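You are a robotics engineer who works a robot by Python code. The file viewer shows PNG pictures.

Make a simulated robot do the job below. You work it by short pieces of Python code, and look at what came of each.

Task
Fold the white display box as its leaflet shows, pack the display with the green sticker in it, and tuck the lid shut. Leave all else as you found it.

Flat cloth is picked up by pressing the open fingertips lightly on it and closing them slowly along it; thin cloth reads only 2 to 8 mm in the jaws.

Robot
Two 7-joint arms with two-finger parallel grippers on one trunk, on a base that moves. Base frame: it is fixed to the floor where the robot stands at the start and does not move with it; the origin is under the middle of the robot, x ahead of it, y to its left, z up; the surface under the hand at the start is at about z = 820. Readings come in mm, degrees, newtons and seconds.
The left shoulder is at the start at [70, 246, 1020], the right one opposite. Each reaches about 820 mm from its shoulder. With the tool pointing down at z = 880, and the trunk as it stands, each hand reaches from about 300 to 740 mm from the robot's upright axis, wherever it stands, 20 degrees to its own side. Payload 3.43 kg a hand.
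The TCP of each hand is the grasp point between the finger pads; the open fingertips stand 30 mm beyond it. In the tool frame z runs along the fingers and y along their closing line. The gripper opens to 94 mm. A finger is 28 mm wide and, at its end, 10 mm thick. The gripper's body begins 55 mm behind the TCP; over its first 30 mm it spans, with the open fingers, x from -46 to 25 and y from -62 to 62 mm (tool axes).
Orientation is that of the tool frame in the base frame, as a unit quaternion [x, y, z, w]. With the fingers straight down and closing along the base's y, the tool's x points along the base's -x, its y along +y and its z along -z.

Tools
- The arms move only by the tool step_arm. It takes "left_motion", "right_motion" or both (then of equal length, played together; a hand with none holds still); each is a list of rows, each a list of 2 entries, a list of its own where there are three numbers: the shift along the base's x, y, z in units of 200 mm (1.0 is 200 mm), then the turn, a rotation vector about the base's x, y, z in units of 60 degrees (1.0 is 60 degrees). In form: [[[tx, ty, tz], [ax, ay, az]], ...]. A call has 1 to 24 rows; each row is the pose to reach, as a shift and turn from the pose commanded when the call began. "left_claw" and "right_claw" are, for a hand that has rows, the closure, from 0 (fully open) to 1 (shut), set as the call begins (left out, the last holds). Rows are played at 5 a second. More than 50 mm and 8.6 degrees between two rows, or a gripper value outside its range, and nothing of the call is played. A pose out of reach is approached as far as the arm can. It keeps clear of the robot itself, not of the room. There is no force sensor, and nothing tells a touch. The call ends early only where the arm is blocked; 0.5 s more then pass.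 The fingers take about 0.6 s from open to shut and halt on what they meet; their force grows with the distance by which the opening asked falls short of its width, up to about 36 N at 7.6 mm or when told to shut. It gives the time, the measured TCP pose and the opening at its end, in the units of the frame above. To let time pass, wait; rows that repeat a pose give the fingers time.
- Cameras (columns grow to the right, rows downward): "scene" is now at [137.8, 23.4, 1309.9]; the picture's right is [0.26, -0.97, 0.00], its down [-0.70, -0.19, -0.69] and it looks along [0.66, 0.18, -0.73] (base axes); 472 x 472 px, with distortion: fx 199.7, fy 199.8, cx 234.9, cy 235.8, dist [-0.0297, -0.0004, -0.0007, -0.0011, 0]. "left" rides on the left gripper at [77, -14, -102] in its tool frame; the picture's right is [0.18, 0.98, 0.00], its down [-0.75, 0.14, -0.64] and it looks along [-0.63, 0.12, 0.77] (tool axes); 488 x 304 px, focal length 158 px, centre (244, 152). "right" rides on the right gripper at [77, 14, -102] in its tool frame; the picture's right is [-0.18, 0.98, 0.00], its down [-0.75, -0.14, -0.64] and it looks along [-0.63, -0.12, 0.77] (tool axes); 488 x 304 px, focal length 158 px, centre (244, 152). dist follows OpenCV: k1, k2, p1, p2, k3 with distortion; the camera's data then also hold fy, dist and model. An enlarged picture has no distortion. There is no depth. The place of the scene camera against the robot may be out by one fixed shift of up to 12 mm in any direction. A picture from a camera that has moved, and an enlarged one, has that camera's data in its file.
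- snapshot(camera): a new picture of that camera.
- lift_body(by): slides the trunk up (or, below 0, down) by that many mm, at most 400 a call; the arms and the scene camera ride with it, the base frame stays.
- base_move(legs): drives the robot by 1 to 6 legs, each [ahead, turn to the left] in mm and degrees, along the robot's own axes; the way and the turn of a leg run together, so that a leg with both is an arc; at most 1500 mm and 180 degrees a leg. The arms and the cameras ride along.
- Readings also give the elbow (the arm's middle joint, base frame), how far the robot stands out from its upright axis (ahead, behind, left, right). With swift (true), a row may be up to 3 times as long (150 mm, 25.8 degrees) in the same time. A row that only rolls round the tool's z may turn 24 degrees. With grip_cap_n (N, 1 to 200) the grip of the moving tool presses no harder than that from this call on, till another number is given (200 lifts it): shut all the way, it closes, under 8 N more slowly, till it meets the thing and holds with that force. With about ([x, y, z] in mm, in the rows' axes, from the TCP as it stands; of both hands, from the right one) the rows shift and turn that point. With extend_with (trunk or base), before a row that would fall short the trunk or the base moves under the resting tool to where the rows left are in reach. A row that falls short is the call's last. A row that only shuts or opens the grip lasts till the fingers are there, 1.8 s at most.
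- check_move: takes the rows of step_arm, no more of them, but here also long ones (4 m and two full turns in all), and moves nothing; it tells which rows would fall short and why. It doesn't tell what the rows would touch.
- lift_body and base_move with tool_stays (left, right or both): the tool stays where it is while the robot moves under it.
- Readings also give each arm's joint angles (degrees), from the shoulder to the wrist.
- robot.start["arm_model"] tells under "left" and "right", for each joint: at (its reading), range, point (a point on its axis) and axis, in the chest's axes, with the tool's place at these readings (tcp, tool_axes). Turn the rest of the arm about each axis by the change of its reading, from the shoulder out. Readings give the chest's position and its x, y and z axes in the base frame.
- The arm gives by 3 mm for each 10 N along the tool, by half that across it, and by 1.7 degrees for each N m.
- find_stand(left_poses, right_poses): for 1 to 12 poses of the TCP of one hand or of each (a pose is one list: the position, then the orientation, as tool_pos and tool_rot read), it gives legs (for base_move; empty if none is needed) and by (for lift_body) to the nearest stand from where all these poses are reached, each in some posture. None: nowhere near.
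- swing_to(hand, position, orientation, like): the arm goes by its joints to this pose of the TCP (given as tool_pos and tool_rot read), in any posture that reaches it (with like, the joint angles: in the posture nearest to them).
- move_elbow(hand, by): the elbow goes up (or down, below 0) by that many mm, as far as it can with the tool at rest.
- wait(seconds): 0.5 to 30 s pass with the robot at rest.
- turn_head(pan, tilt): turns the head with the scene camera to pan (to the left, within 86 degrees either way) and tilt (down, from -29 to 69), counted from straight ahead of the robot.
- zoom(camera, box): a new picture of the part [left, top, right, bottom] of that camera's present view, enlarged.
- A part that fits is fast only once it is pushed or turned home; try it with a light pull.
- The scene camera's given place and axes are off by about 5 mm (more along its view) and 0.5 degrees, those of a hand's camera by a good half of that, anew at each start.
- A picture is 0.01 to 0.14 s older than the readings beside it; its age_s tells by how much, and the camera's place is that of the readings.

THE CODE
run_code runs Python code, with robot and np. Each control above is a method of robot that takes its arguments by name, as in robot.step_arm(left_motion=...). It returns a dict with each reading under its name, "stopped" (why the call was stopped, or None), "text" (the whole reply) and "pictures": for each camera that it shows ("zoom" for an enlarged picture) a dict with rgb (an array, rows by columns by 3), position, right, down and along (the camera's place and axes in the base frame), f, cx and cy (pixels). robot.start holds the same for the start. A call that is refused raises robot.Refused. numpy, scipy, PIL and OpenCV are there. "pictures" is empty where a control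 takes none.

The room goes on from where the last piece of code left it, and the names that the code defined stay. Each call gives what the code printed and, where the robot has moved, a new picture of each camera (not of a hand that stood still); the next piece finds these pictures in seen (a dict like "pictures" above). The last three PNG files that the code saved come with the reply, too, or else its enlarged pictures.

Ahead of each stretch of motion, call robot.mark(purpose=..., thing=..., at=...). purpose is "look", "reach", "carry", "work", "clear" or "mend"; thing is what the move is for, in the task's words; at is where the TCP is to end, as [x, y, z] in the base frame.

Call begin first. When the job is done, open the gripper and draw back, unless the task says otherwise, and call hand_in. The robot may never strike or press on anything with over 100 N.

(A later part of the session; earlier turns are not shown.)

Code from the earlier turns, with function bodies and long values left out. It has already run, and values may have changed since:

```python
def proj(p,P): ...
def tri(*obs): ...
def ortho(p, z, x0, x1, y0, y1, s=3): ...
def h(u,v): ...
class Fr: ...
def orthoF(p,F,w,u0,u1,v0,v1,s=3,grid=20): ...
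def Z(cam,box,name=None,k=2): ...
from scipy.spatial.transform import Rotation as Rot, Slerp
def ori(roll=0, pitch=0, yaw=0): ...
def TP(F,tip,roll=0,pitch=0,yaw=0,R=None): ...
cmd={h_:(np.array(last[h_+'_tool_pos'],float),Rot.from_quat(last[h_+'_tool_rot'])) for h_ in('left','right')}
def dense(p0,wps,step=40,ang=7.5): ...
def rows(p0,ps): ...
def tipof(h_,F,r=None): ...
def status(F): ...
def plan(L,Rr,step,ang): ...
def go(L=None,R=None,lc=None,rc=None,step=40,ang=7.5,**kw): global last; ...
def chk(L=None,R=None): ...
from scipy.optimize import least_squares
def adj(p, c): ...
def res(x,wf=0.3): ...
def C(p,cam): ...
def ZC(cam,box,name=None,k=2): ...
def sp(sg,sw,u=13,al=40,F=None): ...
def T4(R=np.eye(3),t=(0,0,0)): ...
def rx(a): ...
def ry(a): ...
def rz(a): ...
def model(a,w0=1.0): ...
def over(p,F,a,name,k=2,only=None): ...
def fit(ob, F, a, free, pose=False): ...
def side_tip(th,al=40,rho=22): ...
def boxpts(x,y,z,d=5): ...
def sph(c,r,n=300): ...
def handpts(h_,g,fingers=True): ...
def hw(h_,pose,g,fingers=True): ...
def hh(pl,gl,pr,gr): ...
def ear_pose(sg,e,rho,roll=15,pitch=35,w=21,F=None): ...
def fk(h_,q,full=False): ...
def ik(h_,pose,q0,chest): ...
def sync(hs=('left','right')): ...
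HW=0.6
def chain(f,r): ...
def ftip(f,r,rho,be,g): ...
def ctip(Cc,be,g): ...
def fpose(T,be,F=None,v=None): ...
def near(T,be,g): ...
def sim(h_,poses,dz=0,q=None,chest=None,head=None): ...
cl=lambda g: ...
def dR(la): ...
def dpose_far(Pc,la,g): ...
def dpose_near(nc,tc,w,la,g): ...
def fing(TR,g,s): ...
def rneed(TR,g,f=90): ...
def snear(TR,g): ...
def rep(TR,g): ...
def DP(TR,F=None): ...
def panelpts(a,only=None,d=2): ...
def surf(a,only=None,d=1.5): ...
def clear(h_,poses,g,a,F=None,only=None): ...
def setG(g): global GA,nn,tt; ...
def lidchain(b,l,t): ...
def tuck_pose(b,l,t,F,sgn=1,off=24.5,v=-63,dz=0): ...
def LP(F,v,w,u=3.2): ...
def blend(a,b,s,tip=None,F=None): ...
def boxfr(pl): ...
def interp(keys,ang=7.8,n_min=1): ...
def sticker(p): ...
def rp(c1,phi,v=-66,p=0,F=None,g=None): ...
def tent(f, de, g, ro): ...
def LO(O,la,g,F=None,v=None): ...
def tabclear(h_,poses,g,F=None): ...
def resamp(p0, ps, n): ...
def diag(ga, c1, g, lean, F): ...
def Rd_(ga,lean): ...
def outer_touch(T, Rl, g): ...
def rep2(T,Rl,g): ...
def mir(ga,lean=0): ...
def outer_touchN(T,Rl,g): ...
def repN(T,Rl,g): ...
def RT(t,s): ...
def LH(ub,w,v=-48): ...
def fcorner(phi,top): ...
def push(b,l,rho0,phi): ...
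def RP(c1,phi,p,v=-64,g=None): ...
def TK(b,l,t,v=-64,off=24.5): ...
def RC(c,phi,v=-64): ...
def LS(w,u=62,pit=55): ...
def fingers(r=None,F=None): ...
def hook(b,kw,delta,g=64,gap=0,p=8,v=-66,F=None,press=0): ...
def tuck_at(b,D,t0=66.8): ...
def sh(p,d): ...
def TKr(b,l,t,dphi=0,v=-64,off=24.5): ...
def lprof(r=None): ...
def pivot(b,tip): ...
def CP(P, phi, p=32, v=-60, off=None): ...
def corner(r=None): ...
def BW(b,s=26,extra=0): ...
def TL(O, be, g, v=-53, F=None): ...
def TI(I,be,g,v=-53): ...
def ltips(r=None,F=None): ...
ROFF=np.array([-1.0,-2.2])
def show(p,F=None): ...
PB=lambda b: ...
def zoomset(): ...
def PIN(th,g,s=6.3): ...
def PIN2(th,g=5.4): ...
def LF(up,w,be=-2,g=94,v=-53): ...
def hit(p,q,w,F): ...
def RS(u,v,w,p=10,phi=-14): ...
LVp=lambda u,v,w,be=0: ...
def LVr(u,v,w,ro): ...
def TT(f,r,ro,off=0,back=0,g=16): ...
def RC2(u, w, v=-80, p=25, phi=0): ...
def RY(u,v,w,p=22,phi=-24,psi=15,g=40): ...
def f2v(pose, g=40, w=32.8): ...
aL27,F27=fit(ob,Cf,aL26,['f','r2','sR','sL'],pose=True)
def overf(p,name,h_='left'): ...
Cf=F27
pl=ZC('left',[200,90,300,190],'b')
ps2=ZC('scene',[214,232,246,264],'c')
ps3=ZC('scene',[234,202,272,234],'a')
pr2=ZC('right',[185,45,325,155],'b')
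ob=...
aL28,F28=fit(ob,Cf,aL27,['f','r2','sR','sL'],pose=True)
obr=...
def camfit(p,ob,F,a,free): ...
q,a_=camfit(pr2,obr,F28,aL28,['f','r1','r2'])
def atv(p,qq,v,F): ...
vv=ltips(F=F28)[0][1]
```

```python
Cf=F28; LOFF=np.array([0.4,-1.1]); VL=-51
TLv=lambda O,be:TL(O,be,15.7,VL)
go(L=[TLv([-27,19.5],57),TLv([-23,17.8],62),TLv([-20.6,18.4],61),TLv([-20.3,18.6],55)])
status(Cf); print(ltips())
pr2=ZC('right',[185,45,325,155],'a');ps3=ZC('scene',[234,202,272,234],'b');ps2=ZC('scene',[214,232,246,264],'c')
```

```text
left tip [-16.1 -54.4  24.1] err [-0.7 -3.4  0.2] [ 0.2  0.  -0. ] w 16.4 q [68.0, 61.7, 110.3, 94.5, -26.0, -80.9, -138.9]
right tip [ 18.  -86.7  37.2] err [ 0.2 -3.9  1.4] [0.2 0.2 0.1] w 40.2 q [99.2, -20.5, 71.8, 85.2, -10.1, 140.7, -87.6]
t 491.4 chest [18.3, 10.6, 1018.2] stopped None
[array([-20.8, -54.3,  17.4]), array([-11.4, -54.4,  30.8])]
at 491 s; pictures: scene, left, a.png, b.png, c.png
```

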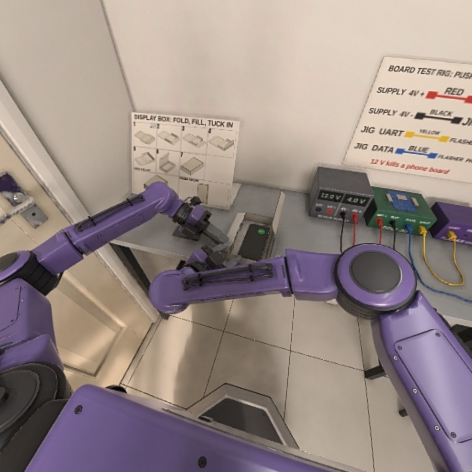

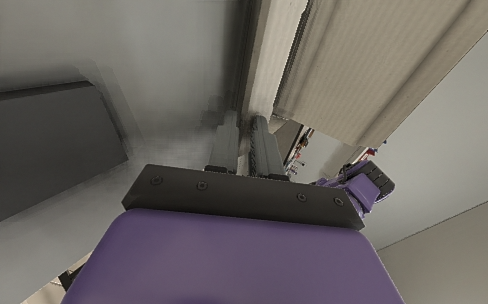

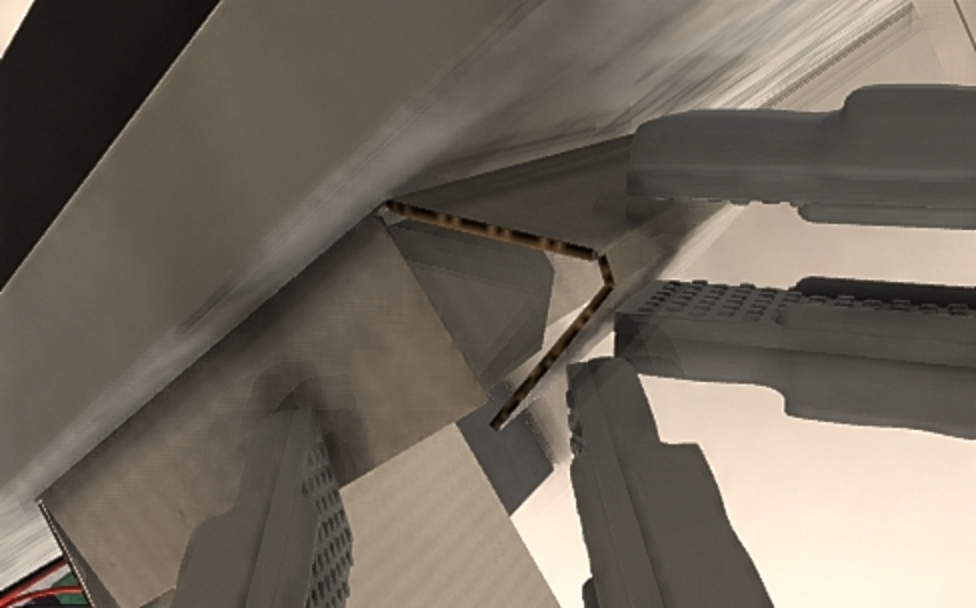

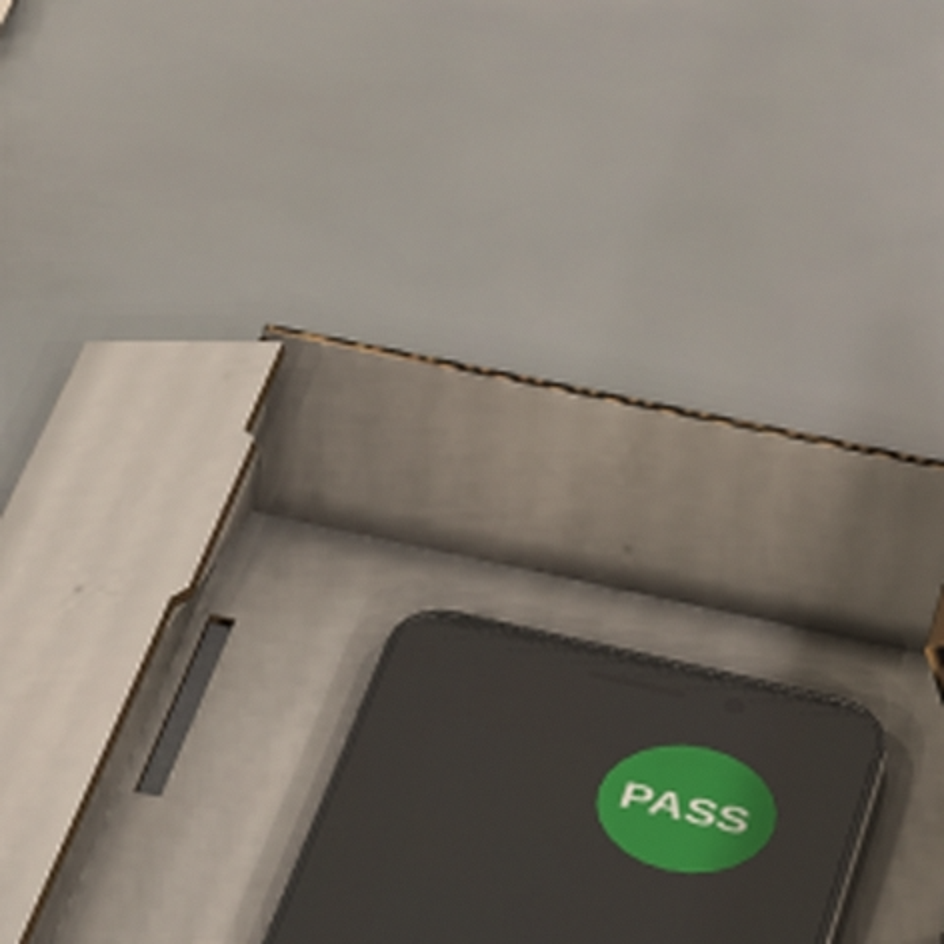

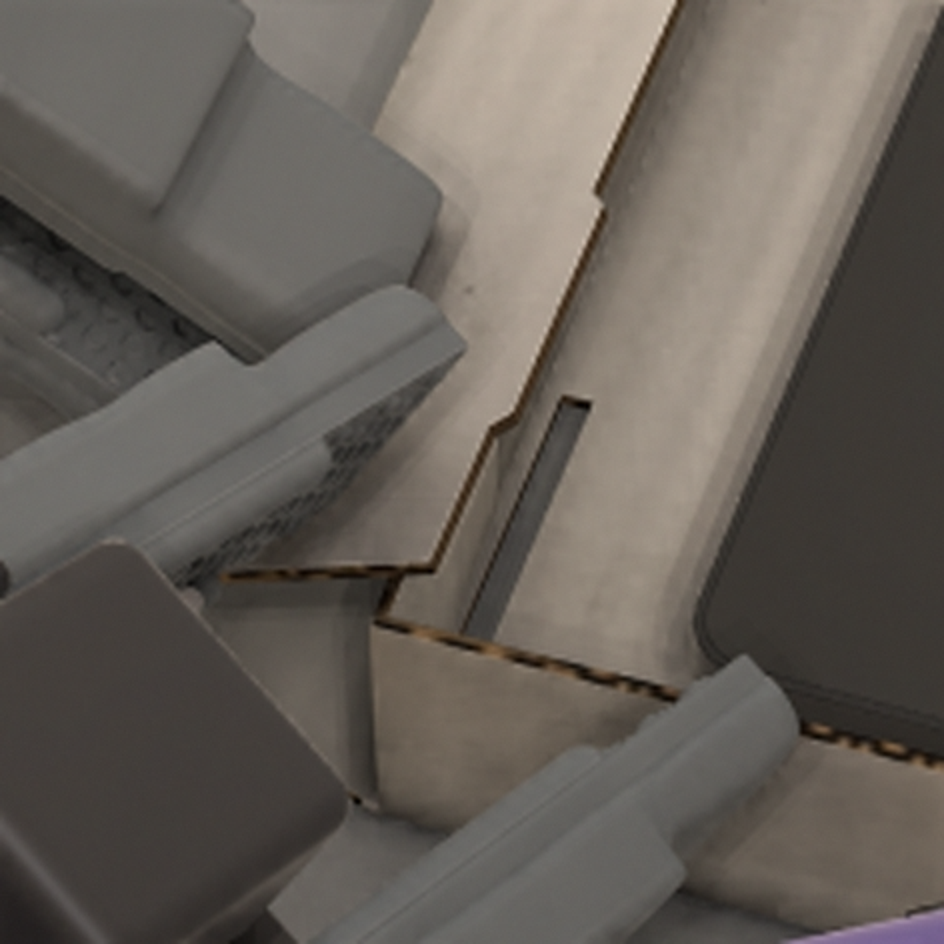

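```python
ob=[(ps3,'sideL',1,(268,325)),(ps3,'inner',11,(86,341)),(ps3,'inner',10,(282,342)),(ps3,'slotL',3,(212,615)),(ps3,'slotL',2,(236,620)),(ps3,'slotL',0,(136,792)),(ps3,'slotL',1,(160,796)),(ps2,'inner',1,(434,570)),(ps2,'inner',2,(492,433)),(ps2,'sideR',1,(374,621)),(ps2,'slotR',0,(565,395)),(ps2,'slotR',1,(592,402)),(ps2,'front',0,(368,806))]
aL29,F29=fit(ob,Cf,{**aL28,'r1':66},['f','r2','sR','sL'],pose=True); print(model(aL29,HW)['inner'].round(1)[[0,1]])
obr=[('front',0,(386,204)),('front',1,(599,256)),('inner',0,(610,286)),('inner',1,(494,429)),('sideR',1,(490,399)),('back',0,(40,501)),('sideR',2,(139,608))]
q,a_=camfit(pr2,obr,F29,aL29,['f','r1','r2'])
print(ltips(F=F29)); vv=ltips(F=F29)[0][1]
print('outer near',atv(q,(627,195),vv-13,F29),'inner near',atv(q,(616,317),vv-13,F29),'inner far',atv(q,(657,282),vv+13,F29))
print(model(a_,HW)['front'].round(1)[1],model(a_,HW)['inner'].round(1)[[0,1]],fingers(F=F29)['f1pad'][0])
pl=ZC('left',[225,100,285,160],'b'); pr=ZC('right',[255,70,305,115],'a')
```

```text
{'f': 43.7, 'r2': 53.0, 'sR': 88.9, 'sL': 84.3, 'du': 1.1, 'dv': 0.2, 'dth': 0.4} res mm [-1.0, -0.5, -0.1, 0.0, -0.0, 0.5, 0.1, -0.0, 0.1, 0.0, 0.4, -0.3, 0.5, -0.1, -0.0, -0.2, 0.2, -0.4, -0.5, -0.2, 0.2, 0.5, 0.4, 0.5, -0.4, 0.1]
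[[-22.5 -91.5  27.2]
 [  6.6 -88.5  36.2]]
{'f': 44.1, 'r1': 70.2, 'r2': 46.6, 'cu': -0.3, 'cv': -1.6, 'cw': -2.4} [0.0, 0.3, 0.1, 0.3, -0.2, -0.2, 0.1, -0.2, 0.4, 0.3, 1.2, -1.4, -1.7, 0.9]
[array([-22.3, -54.4,  17.4]), array([-12.8, -54.5,  30.8])]
outer near [-22.9 -67.4  17.4] inner near [-12.  -67.4  32.9] inner far [-12.8 -41.4  32.5]
[-23.7 -94.5  23.6] [[-22.  -91.5  27.2]
 [  6.8 -88.5  37.2]] [ -7.2 -81.6  33.1]
at 491 s; pictures: b.png, a.png
```

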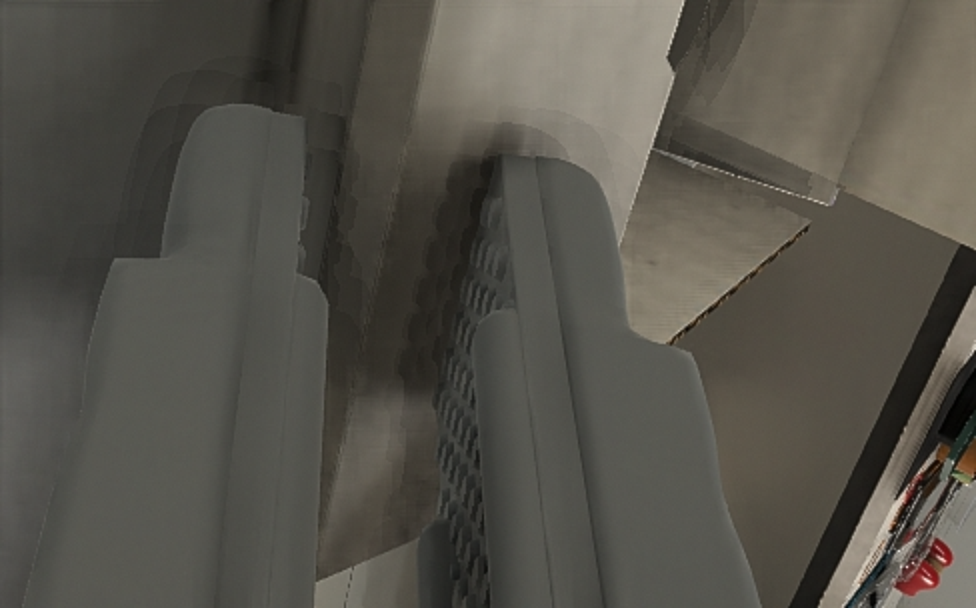

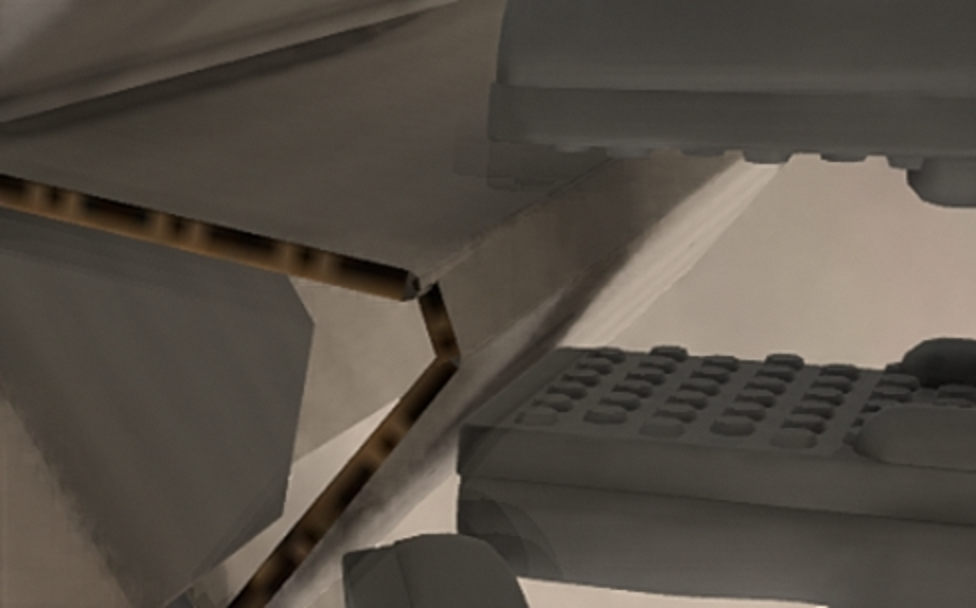

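```python
Cf=F29
TLv=lambda O,be:TL(O,be,16.2,VL)
r0=cmd['right']
go(L=[TLv([-20.4,18.5],50.5)],R=[r0,sh(r0,[0,-1,2]),sh(r0,[0,-6,5])])
status(Cf); print(ltips())
pr2=ZC('right',[185,45,325,155],'a');ps3=ZC('scene',[234,202,272,234],'b');ps2=ZC('scene',[214,232,246,264],'c')
```

```text
left tip [-17.5 -53.3  25. ] err [-2.6 -2.4  1.4] [ 0.4  0.2 -0.1] w 16.5 q [70.9, 61.1, 108.7, 95.8, -30.0, -81.8, -134.4]
right tip [ 15.  -91.1  42.3] err [-0.9 -2.1  1.5] [0.1 0.3 0.4] w 40.0 q [100.2, -20.7, 72.2, 86.0, -9.6, 141.5, -87.9]
t 492.5 chest [18.1, 10.5, 1018.2] stopped None
[array([-22.8, -53.3,  18.6]), array([-12.2, -53.4,  31.3])]
at 492 s; pictures: scene, right, left, a.png, b.png, c.png
```

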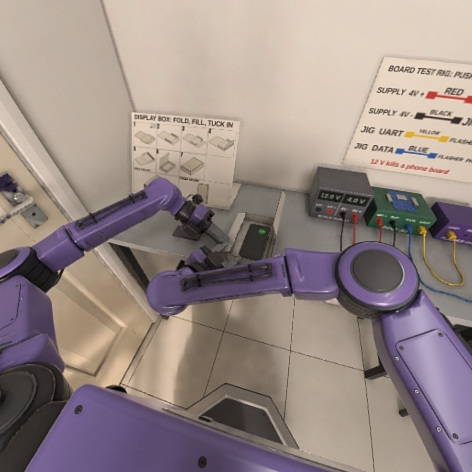

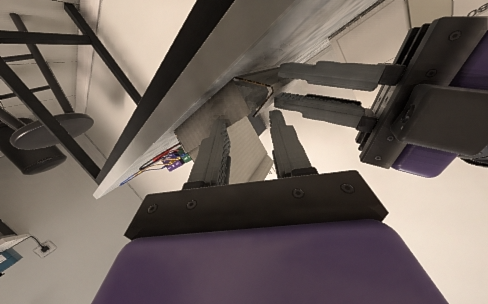

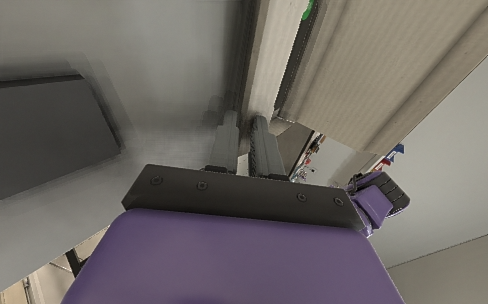

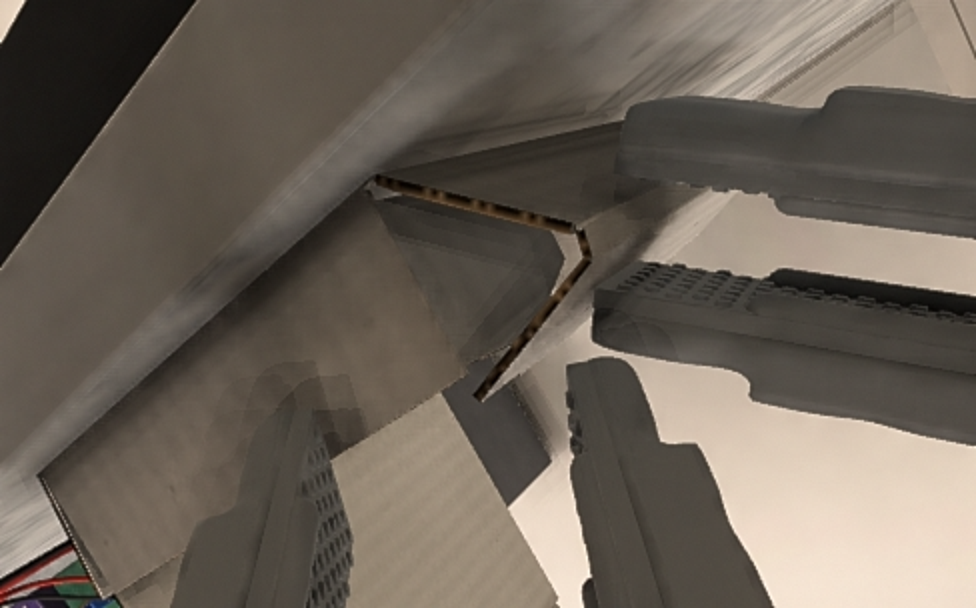

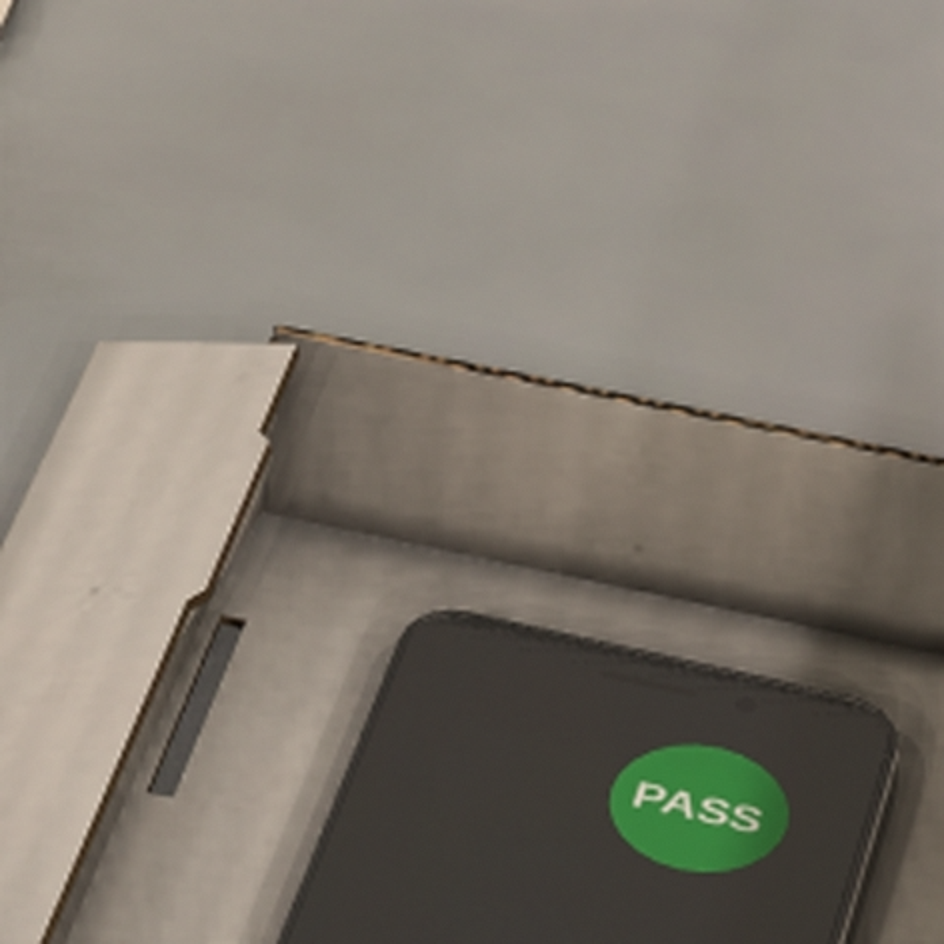

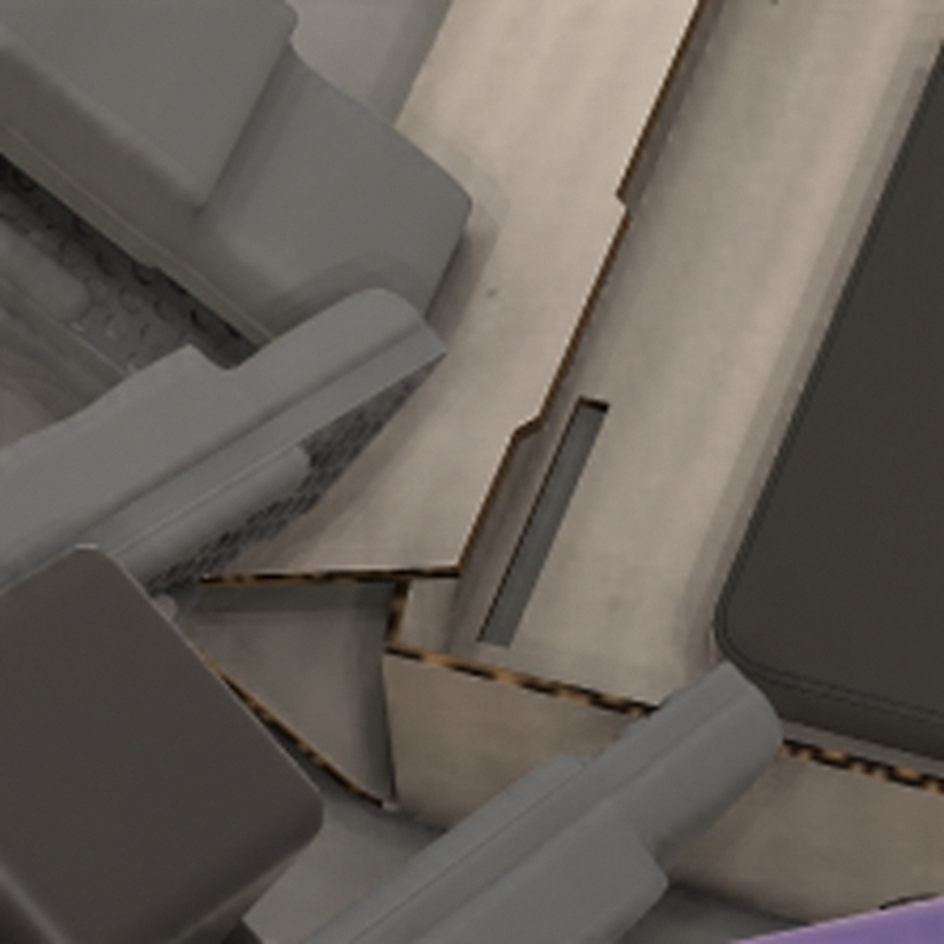

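```python
ob=[(ps3,'sideL',1,(277,326)),(ps3,'inner',11,(99,342)),(ps3,'inner',10,(295,345)),(ps3,'slotL',3,(223,617)),(ps3,'slotL',2,(247,621)),(ps3,'slotL',0,(148,792)),(ps3,'slotL',1,(172,797)),(ps2,'inner',1,(458,572)),(ps2,'inner',2,(515,435)),(ps2,'sideR',1,(386,650)),(ps2,'slotR',0,(582,396)),(ps2,'slotR',1,(609,403)),(ps2,'front',0,(388,806)),(ps2,'slotR',3,(479,641))]
aL30,F30=fit(ob,Cf,{**aL29,'r1':66,'b':70,'l':20,'t':34},['f','r2','sR','sL'],pose=True); print(model(aL30,HW)['inner'].round(1)[[0,1]])
Cf=F30
RBk=CP([115.0,9.5],-15,p=10,v=-73)
R10=[sh(cmd['right'],[3,-16,3]),RS(36,-120,47,19,-21),RS(60,-122,41,16,-18),RS(85,-122,35,13,-16),RS(110,-120,29,10,-15),RS(131,-112,24),sh(RBk,[6,-16,2]),sh(RBk,[4,-2,0.5]),RBk]
R10[1]=(R10[1][0],Rot.from_matrix(Cf.R@rz(-10)@Cf.R.T)*R10[1][1]); R10[2]=(R10[2][0],Rot.from_matrix(Cf.R@rz(-5)@Cf.R.T)*R10[2][1])
ps,n=plan(None,R10,45,8.5); print(n,clear('right',ps['right'],0,aL30,Cf),clear('right',ps['right'][:3],40,aL30,Cf),tabclear('right',ps['right'],0),[float(hh(cmd['left'],16,q_,0)) for q_ in ps['right'][:4]])
chk(R=ps['right'])
```

```text
{'f': 44.3, 'r2': 53.1, 'sR': 82.8, 'sL': 84.8, 'du': 1.7, 'dv': 0.4, 'dth': 0.2} res mm [-0.8, -0.4, -0.2, -0.1, 0.0, 0.3, 0.1, -0.2, 0.1, -0.1, 0.4, -0.2, 0.5, -0.2, -0.1, -0.1, 0.2, -0.3, -0.8, -0.3, 0.1, 0.5, 0.4, 0.5, -0.4, 0.2, 0.4, 0.2]
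[[-22.2 -91.5  27.4]
 [  7.  -88.5  36.1]]
10 [7.0, 16.0, 24.0, 25.0, 24.0, 21.0, 16.0, 3.0, 1.0, 0.0] [11.0, 14.0, 22.0] [30.0, 35.0, 40.0, 36.0, 31.0, 25.0, 16.0, 4.0, 3.0, 2.0] [39.0, 51.0, 64.0, 80.0]
every row is in reach
at 492 s; pictures: scene
```

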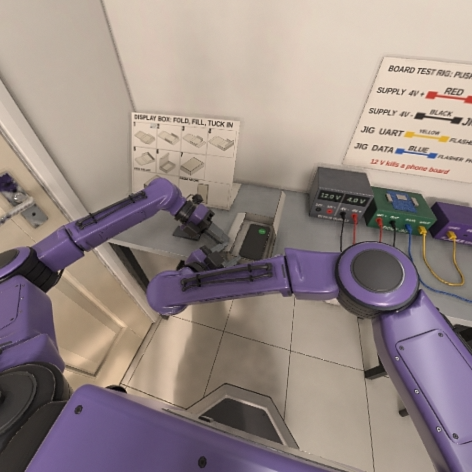

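```python
robot.mark(purpose='reach',thing='white display box',at=RBk[0].round().tolist())
ok=go(R=R10[:2],step=45,ang=8.5)
if ok: go(R=R10[2:],rc=1.0,step=45,ang=8.5)
status(Cf); print(ltips(),corner())
ps_=ZC('scene',[205,180,335,310],'a');ps3=ZC('scene',[234,202,272,234],'b');ps2=ZC('scene',[214,232,246,264],'c')
```

```text
left tip [-18.5 -54.   23.9] err [-1.8 -2.7  0.4] [ 0.2  0.2 -0.1] w 15.8 q [71.0, 61.1, 108.7, 95.8, -30.2, -81.7, -134.3]
right tip [127.1 -74.9  20.3] err [-0.1 -3.8  2.2] [-0.1  0.2  0. ] w 0.0 q [106.2, 1.9, 55.4, 120.0, -24.8, 130.6, -79.6]
t 495.8 chest [18.2, 10.3, 1017.7] stopped None
[array([-23.5, -53.9,  17.9]), array([-13.5, -54. ,  30. ])] [113.8 -76.9   9.5]
at 496 s; pictures: scene, right, a.png, b.png, c.png
```

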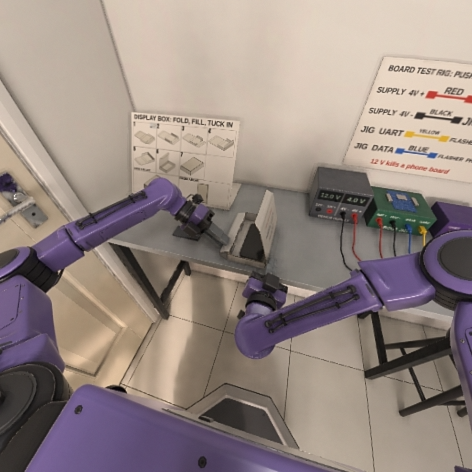

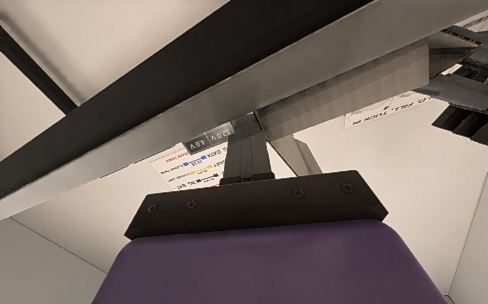

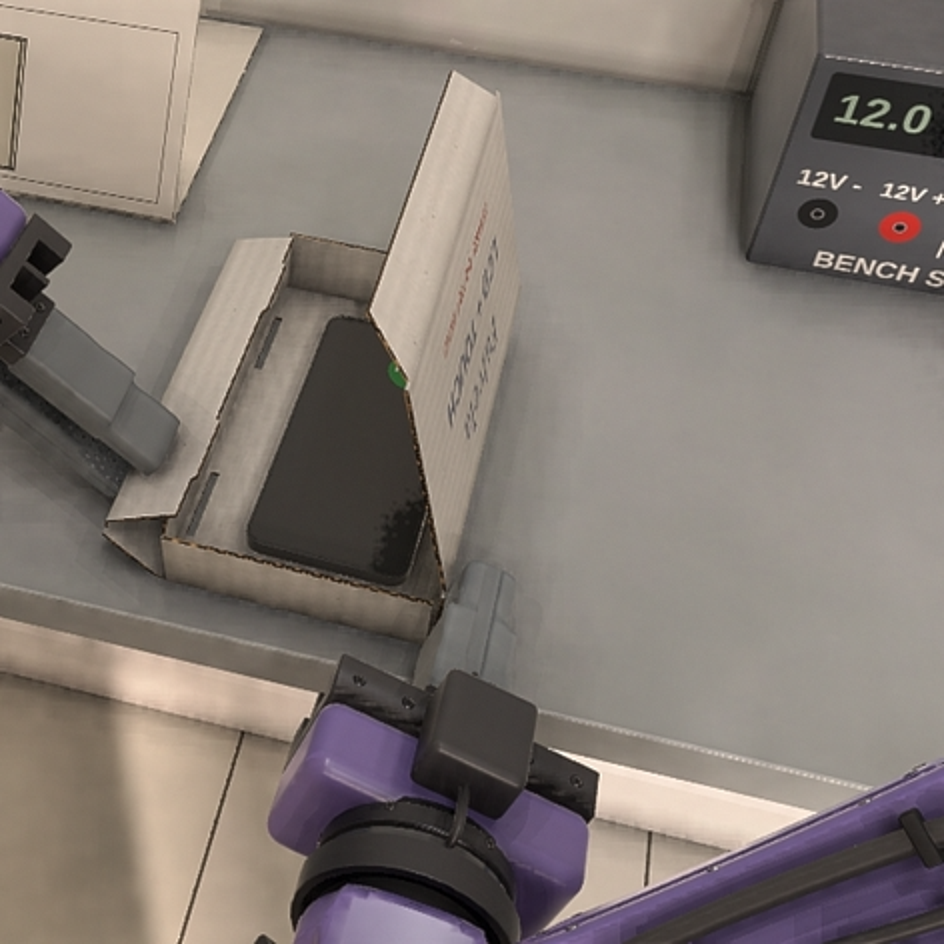

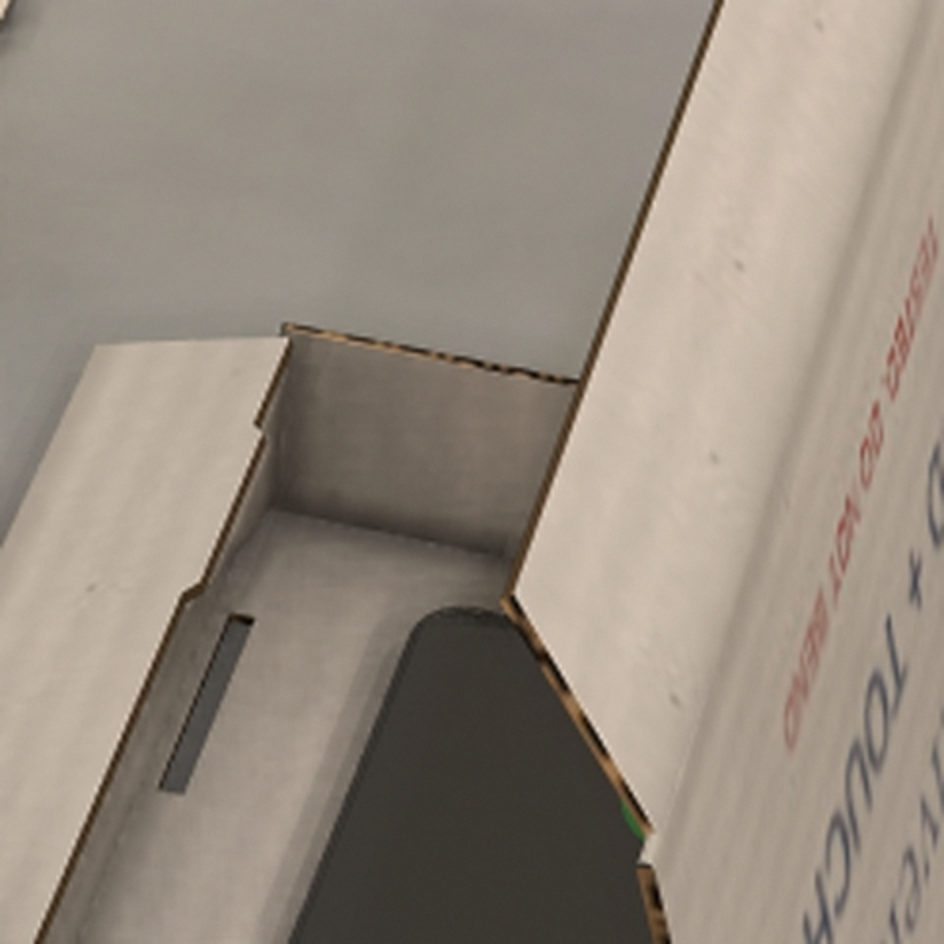

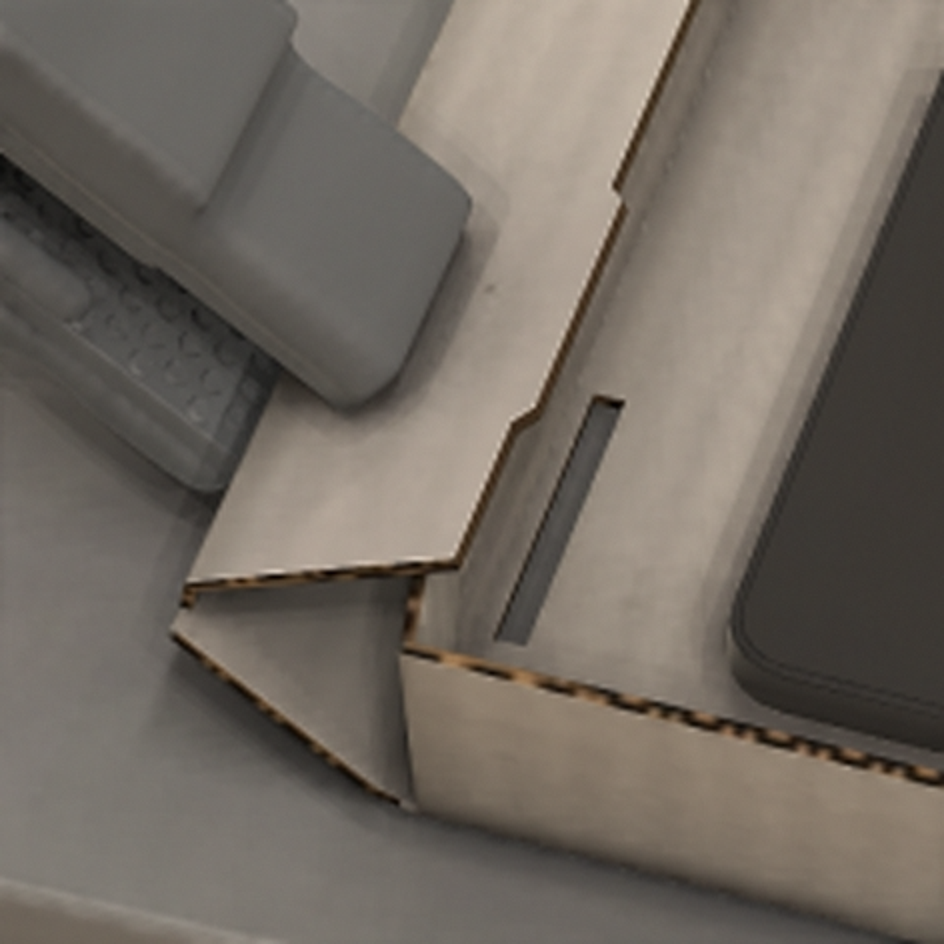

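```python
pr=ZC('right',[225,85,305,165],'a')
ob=[(ps3,'sideL',1,(286,324)),(ps3,'inner',11,(97,347)),(ps3,'inner',10,(290,338)),(ps3,'slotL',3,(232,614)),(ps3,'slotL',2,(255,618)),(ps3,'slotL',0,(160,789)),(ps3,'slotL',1,(184,794)),(ps2,'inner',1,(459,563)),(ps2,'inner',0,(190,588)),(ps2,'inner',2,(514,428)),(ps2,'sideR',1,(403,651)),(ps2,'slotR',0,(598,395)),(ps2,'slotR',1,(625,401)),(ps2,'front',0,(407,806)),(ps2,'front',1,(173,633)),(ps2,'slotR',3,(496,640)),
    (ps_,'back',1,(443,597)),(ps_,'lid',2,(497,95)),(ps_,'tuck',2,(453,71)),(ps_,'tuck',1,(370,314)),(ps_,'tuck',0,(408,381))]
aL31,F31=fit(ob,Cf,{**aL30,'b':82},['f','r2','sR','sL','b','l','t'],pose=True); print(model(aL31,HW)['inner'].round(1)[[0,1]])
print(ltips(F=F31)); over(ps2,F31,aL31,'b',only=['front','ridge','inner','slotR','sideR']); overf(ps2,'b')
pr2=ZC('right',[400,10,488,100],'c')
```

```text
{'f': 41.6, 'r2': 51.9, 'sR': 83.2, 'sL': 84.2, 'b': 84.5, 'l': 19.6, 't': 34.2, 'du': 2.0, 'dv': -0.2, 'dth': 0.1} res mm [-0.6, -0.3, 0.3, -0.2, 0.3, 0.2, 0.3, 0.3, 0.4, 0.4, 0.3, 0.3, 0.4, 0.4, -0.4, 0.1, -0.3, -0.1, 0.0, -0.4, -0.8, -0.3, -0.1, 0.9, 0.1, 1.0, -0.8, 0.5, -0.4, -0.5, 0.1, 0.6, 1.3, 1.0, 1.0, -2.5, -0.7, -1.5, -1.2, -1.4, 0.8, 0.0]
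[[-23.5 -91.5  26.3]
 [  5.1 -88.5  37. ]]
[array([-25.6, -53.6,  17.9]), array([-15.5, -53.8,  30. ])]
at 496 s; pictures: a.png, b.png, c.png
```

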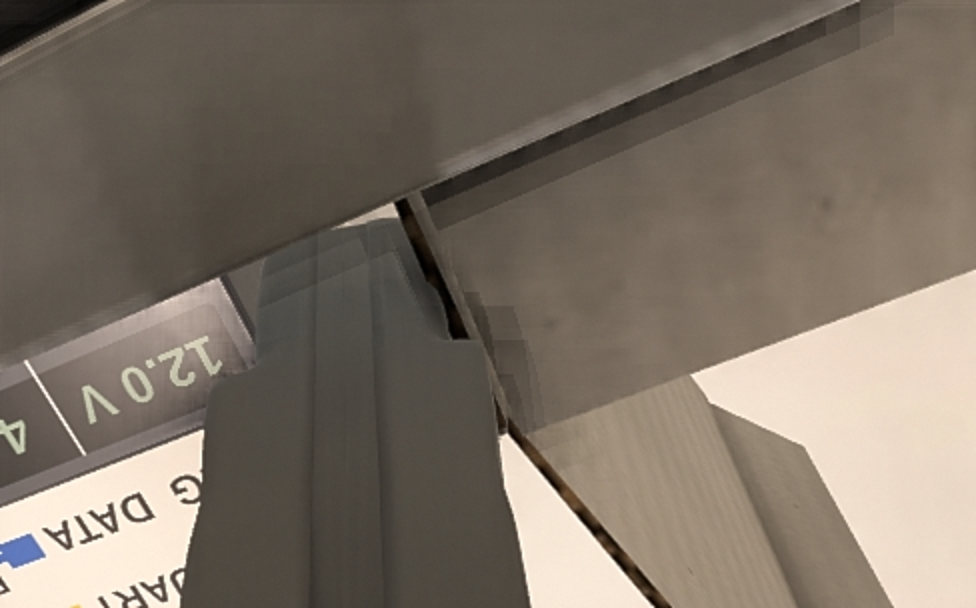

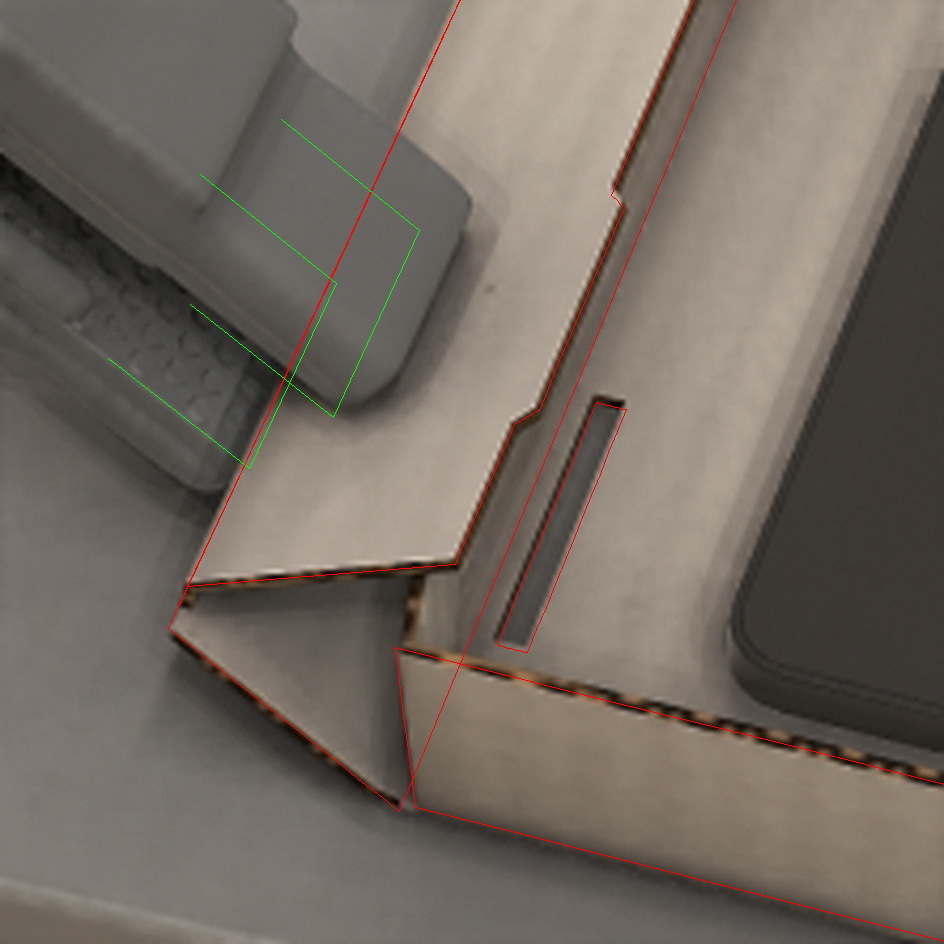

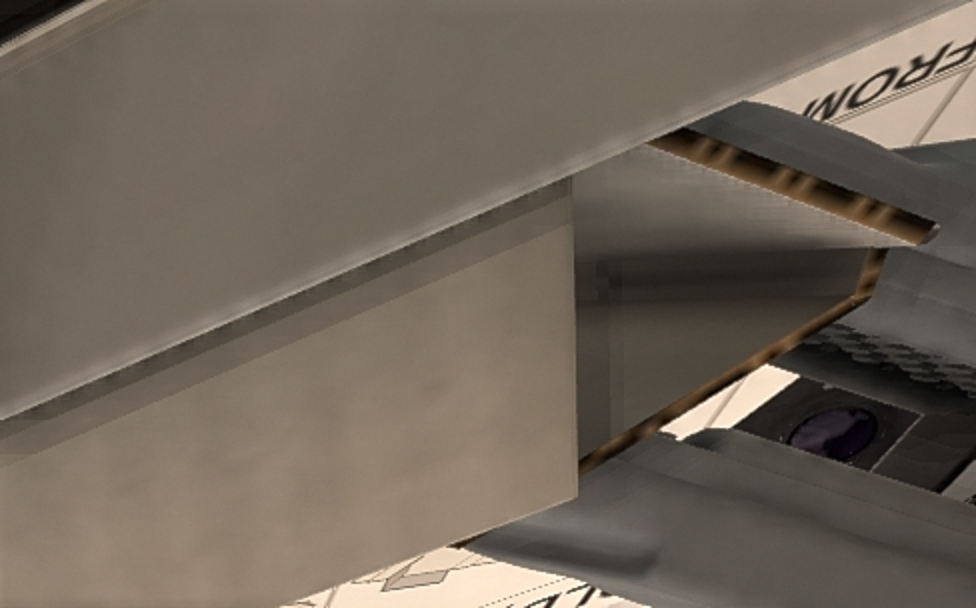

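```python
Cf=F31; VL=-51.5
from scipy.optimize import brentq
dd=lambda a:np.array([-np.cos(np.radians(a)),np.sin(np.radians(a))])
def roll(f,r,k=6):
    p1=np.array([0,HW])+33*dd(f); p2=p1+4*dd(f+r/2+k); return p1,p2,dd(f+r)
def under(f,r,u,k=6):
    p1,p2,d=roll(f,r,k); return p2[1]+(u-p2[0])*d[1]/d[0]-0.75/d[0]
def tent2(f,r,ro,g=16,k=6):
    p1,p2,d=roll(f,r,k); n=np.array([-d[1],d[0]]); df=dd(f)
    O=np.array([0,HW])+ro*df+0.75*np.array([-df[1],df[0]])
    A=p2+0.75*n-O; b=A@d; rho=-b+np.sqrt(b*b-(A@A-g*g)); I=p2+0.75*n+rho*d
    return O,np.degrees(np.arctan2(*(I-O)[::-1])),rho,I
PH1={}
for f,ue,wt in((43,-3,33.0),(48,-1.5,32.8),(54,0.5,32.8),(60,1.5,32.8),(66,2,32.8),(72,2,33),(78,2,33.3),(83,2.5,33.6),(87,3,34),(90,4.5,33.8)):
    r=brentq(lambda r:under(f,r,ue)-wt,95,150); O,be,rho,I=tent2(f,r,27); PH1[f]=(O,be,r)
    print(f,round(r,1),'de',round(f+r-180),O.round(1),round(be,1),round(rho,1),I.round(1))
```

```text
43 117.9 de -19 [-20.3  18.5] 55.9 12.5 [-11.3  31.7]
48 117.9 de -14 [-18.6  20.2] 50.9 12.5 [-8.5 32.6]
54 117.3 de -9 [-16.5  22. ] 45.6 12.5 [-5.3 33.4]
60 116.2 de -4 [-14.1  23.6] 40.8 12.3 [-2.  34.1]
66 115.2 de 1 [-11.7  25. ] 35.8 12.2 [ 1.3 34.3]
72 114.4 de 6 [-9.1 26. ] 30.7 12.1 [ 4.7 34.2]
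78 114.8 de 13 [-6.3 26.9] 24.2 12.1 [ 8.2 33.4]
83 116.5 de 20 [-4.  27.3] 17.4 12.4 [11.2 32.1]
87 118.9 de 26 [-2.2 27.5] 10.9 12.7 [13.5 30.6]
90 121.4 de 31 [-0.8 27.6] 5.2 13.0 [15.2 29. ]
at 496 s; pictures: none, as the robot has not moved
```

```python
print(PH1)
print(aL31)
status(Cf)
print(ltips())
ZC('scene',[205,180,335,310],'a.png')
ZC('left',[200,90,300,190],'b.png')
```

```text
{43: (array([-20.25804871,  18.46544045]), np.float64(55.92757056351903), 117.9226737889715), 48: (array([-18.62388499,  20.16306233]), np.float64(50.917901016412806), 117.93168014157723), 54: (array([-16.47696456,  22.00261991]), np.float64(45.59351012294688), 117.30081203155082), 60: (array([-14.14951905,  23.6076859 ]), np.float64(40.81380659528122), 116.15296199680971), 66: (array([-11.66704846,  24.96067487]), np.float64(35.77873388381208), 115.23747409883752), 72: (array([-9.05675124, 26.04676319]), np.float64(30.66105131547406), 114.39410925932499), 78: (array([-6.34722635, 26.85405145]), np.float64(24.218665555854088), 114.8177219094058), 83: (array([-4.03488189, 27.30734409]), np.float64(17.397020181801565), 116.54623363489823), 87: (array([-2.16204297, 27.52374547]), np.float64(10.916445955720036), 118.86091675488723), 90: (array([-0.75, 27.6 ]), np.float64(5.159320319665937), 121.38439266825387)}
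{'sR': np.float64(83.24615392458455), 'sL': np.float64(84.17377121545012), 'eR': np.float64(74.7592854688225), 'eL': 78, 'f': np.float64(41.60619172544235), 'r1': 66, 'r2': np.float64(51.93899442104012), 'b': np.float64(84.45045903169407), 'l': np.float64(19.61010729919512), 't': np.float64(34.21153077667969)}
left tip [-20.6 -53.7  23.9] err [-1.8 -2.7  0.4] [ 0.2  0.2 -0.1] w 15.8 q [71.0, 61.1, 108.7, 95.8, -30.2, -81.7, -134.3]
right tip [125.  -74.9  20.3] err [-0.1 -3.8  2.2] [-0.1  0.2  0. ] w 0.0 q [106.2, 1.9, 55.4, 120.0, -24.8, 130.6, -79.6]
t 495.8 chest [18.2, 10.3, 1017.7] stopped None
[array([-25.6, -53.6,  17.9]), array([-15.5, -53.8,  30. ])]
at 496 s; pictures: a.png.png, b.png.png
```

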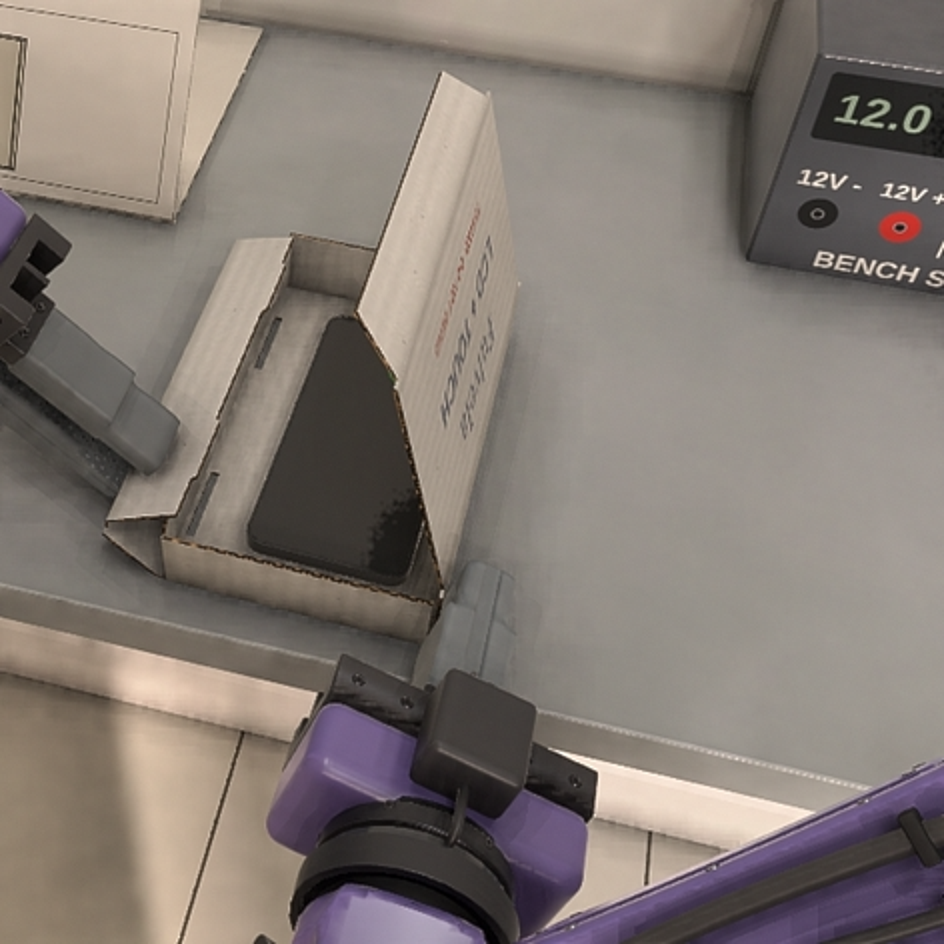

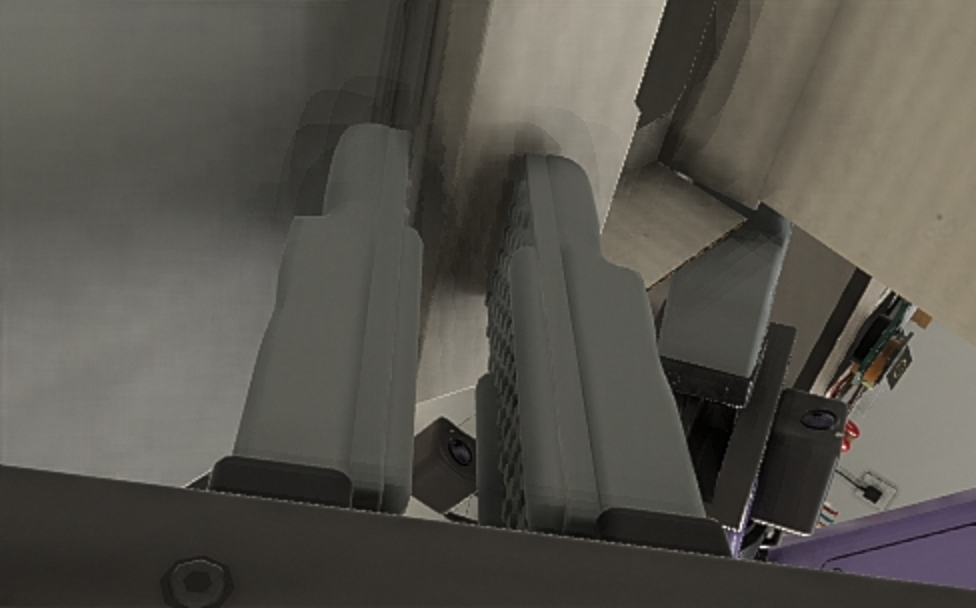

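```python
for f,(O,be,r) in PH1.items():
    p1,p2,d=roll(f,r,6); b=np.radians(be)
    I=O+16.2*np.array([np.cos(b),np.sin(b)])
    print(f,'r',round(r,1),'p1',p1.round(1),'p2',p2.round(1),'edge',(p2+30.5*d).round(1),'O',O.round(1),'I',I.round(1),'be',round(be,1))
print(HW,LOFF,ROFF,VL)
ZC('scene',[214,232,246,264],'a')
ZC('scene',[234,202,272,234],'b')
```

```text
43 r 117.9 p1 [-24.1  23.1] p2 [-22.9  26.9] edge [ 5.9 36.9] O [-20.3  18.5] I [-11.2  31.9] be 55.9
48 r 117.9 p1 [-22.1  25.1] p2 [-20.5  28.8] edge [ 9.1 36.2] O [-18.6  20.2] I [-8.4 32.7] be 50.9
54 r 117.3 p1 [-19.4  27.3] p2 [-17.5  30.8] edge [12.7 35.4] O [-16.5  22. ] I [-5.1 33.6] be 45.6
60 r 116.2 p1 [-16.5  29.2] p2 [-14.3  32.5] edge [16.2 34.5] O [-14.1  23.6] I [-1.9 34.2] be 40.8
66 r 115.2 p1 [-13.4  30.7] p2 [-10.9  33.8] edge [19.6 33.2] O [-11.7  25. ] I [ 1.5 34.4] be 35.8
72 r 114.4 p1 [-10.2  32. ] p2 [-7.4 34.8] edge [23.  31.4] O [-9.1 26. ] I [ 4.9 34.3] be 30.7
78 r 114.8 p1 [-6.9 32.9] p2 [-3.7 35.4] edge [26.  28.6] O [-6.3 26.9] I [ 8.4 33.5] be 24.2
83 r 116.5 p1 [-4.  33.4] p2 [-0.7 35.5] edge [28.1 25.3] O [-4.  27.3] I [11.4 32.2] be 17.4
87 r 118.9 p1 [-1.7 33.6] p2 [ 1.8 35.4] edge [29.3 22.1] O [-2.2 27.5] I [13.7 30.6] be 10.9
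90 r 121.4 p1 [-0.  33.6] p2 [ 3.7 35.2] edge [29.7 19.3] O [-0.8 27.6] I [15.4 29.1] be 5.2
0.6 [ 0.4 -1.1] [-1.  -2.2] -51.5
at 496 s; pictures: a.png, b.png
```

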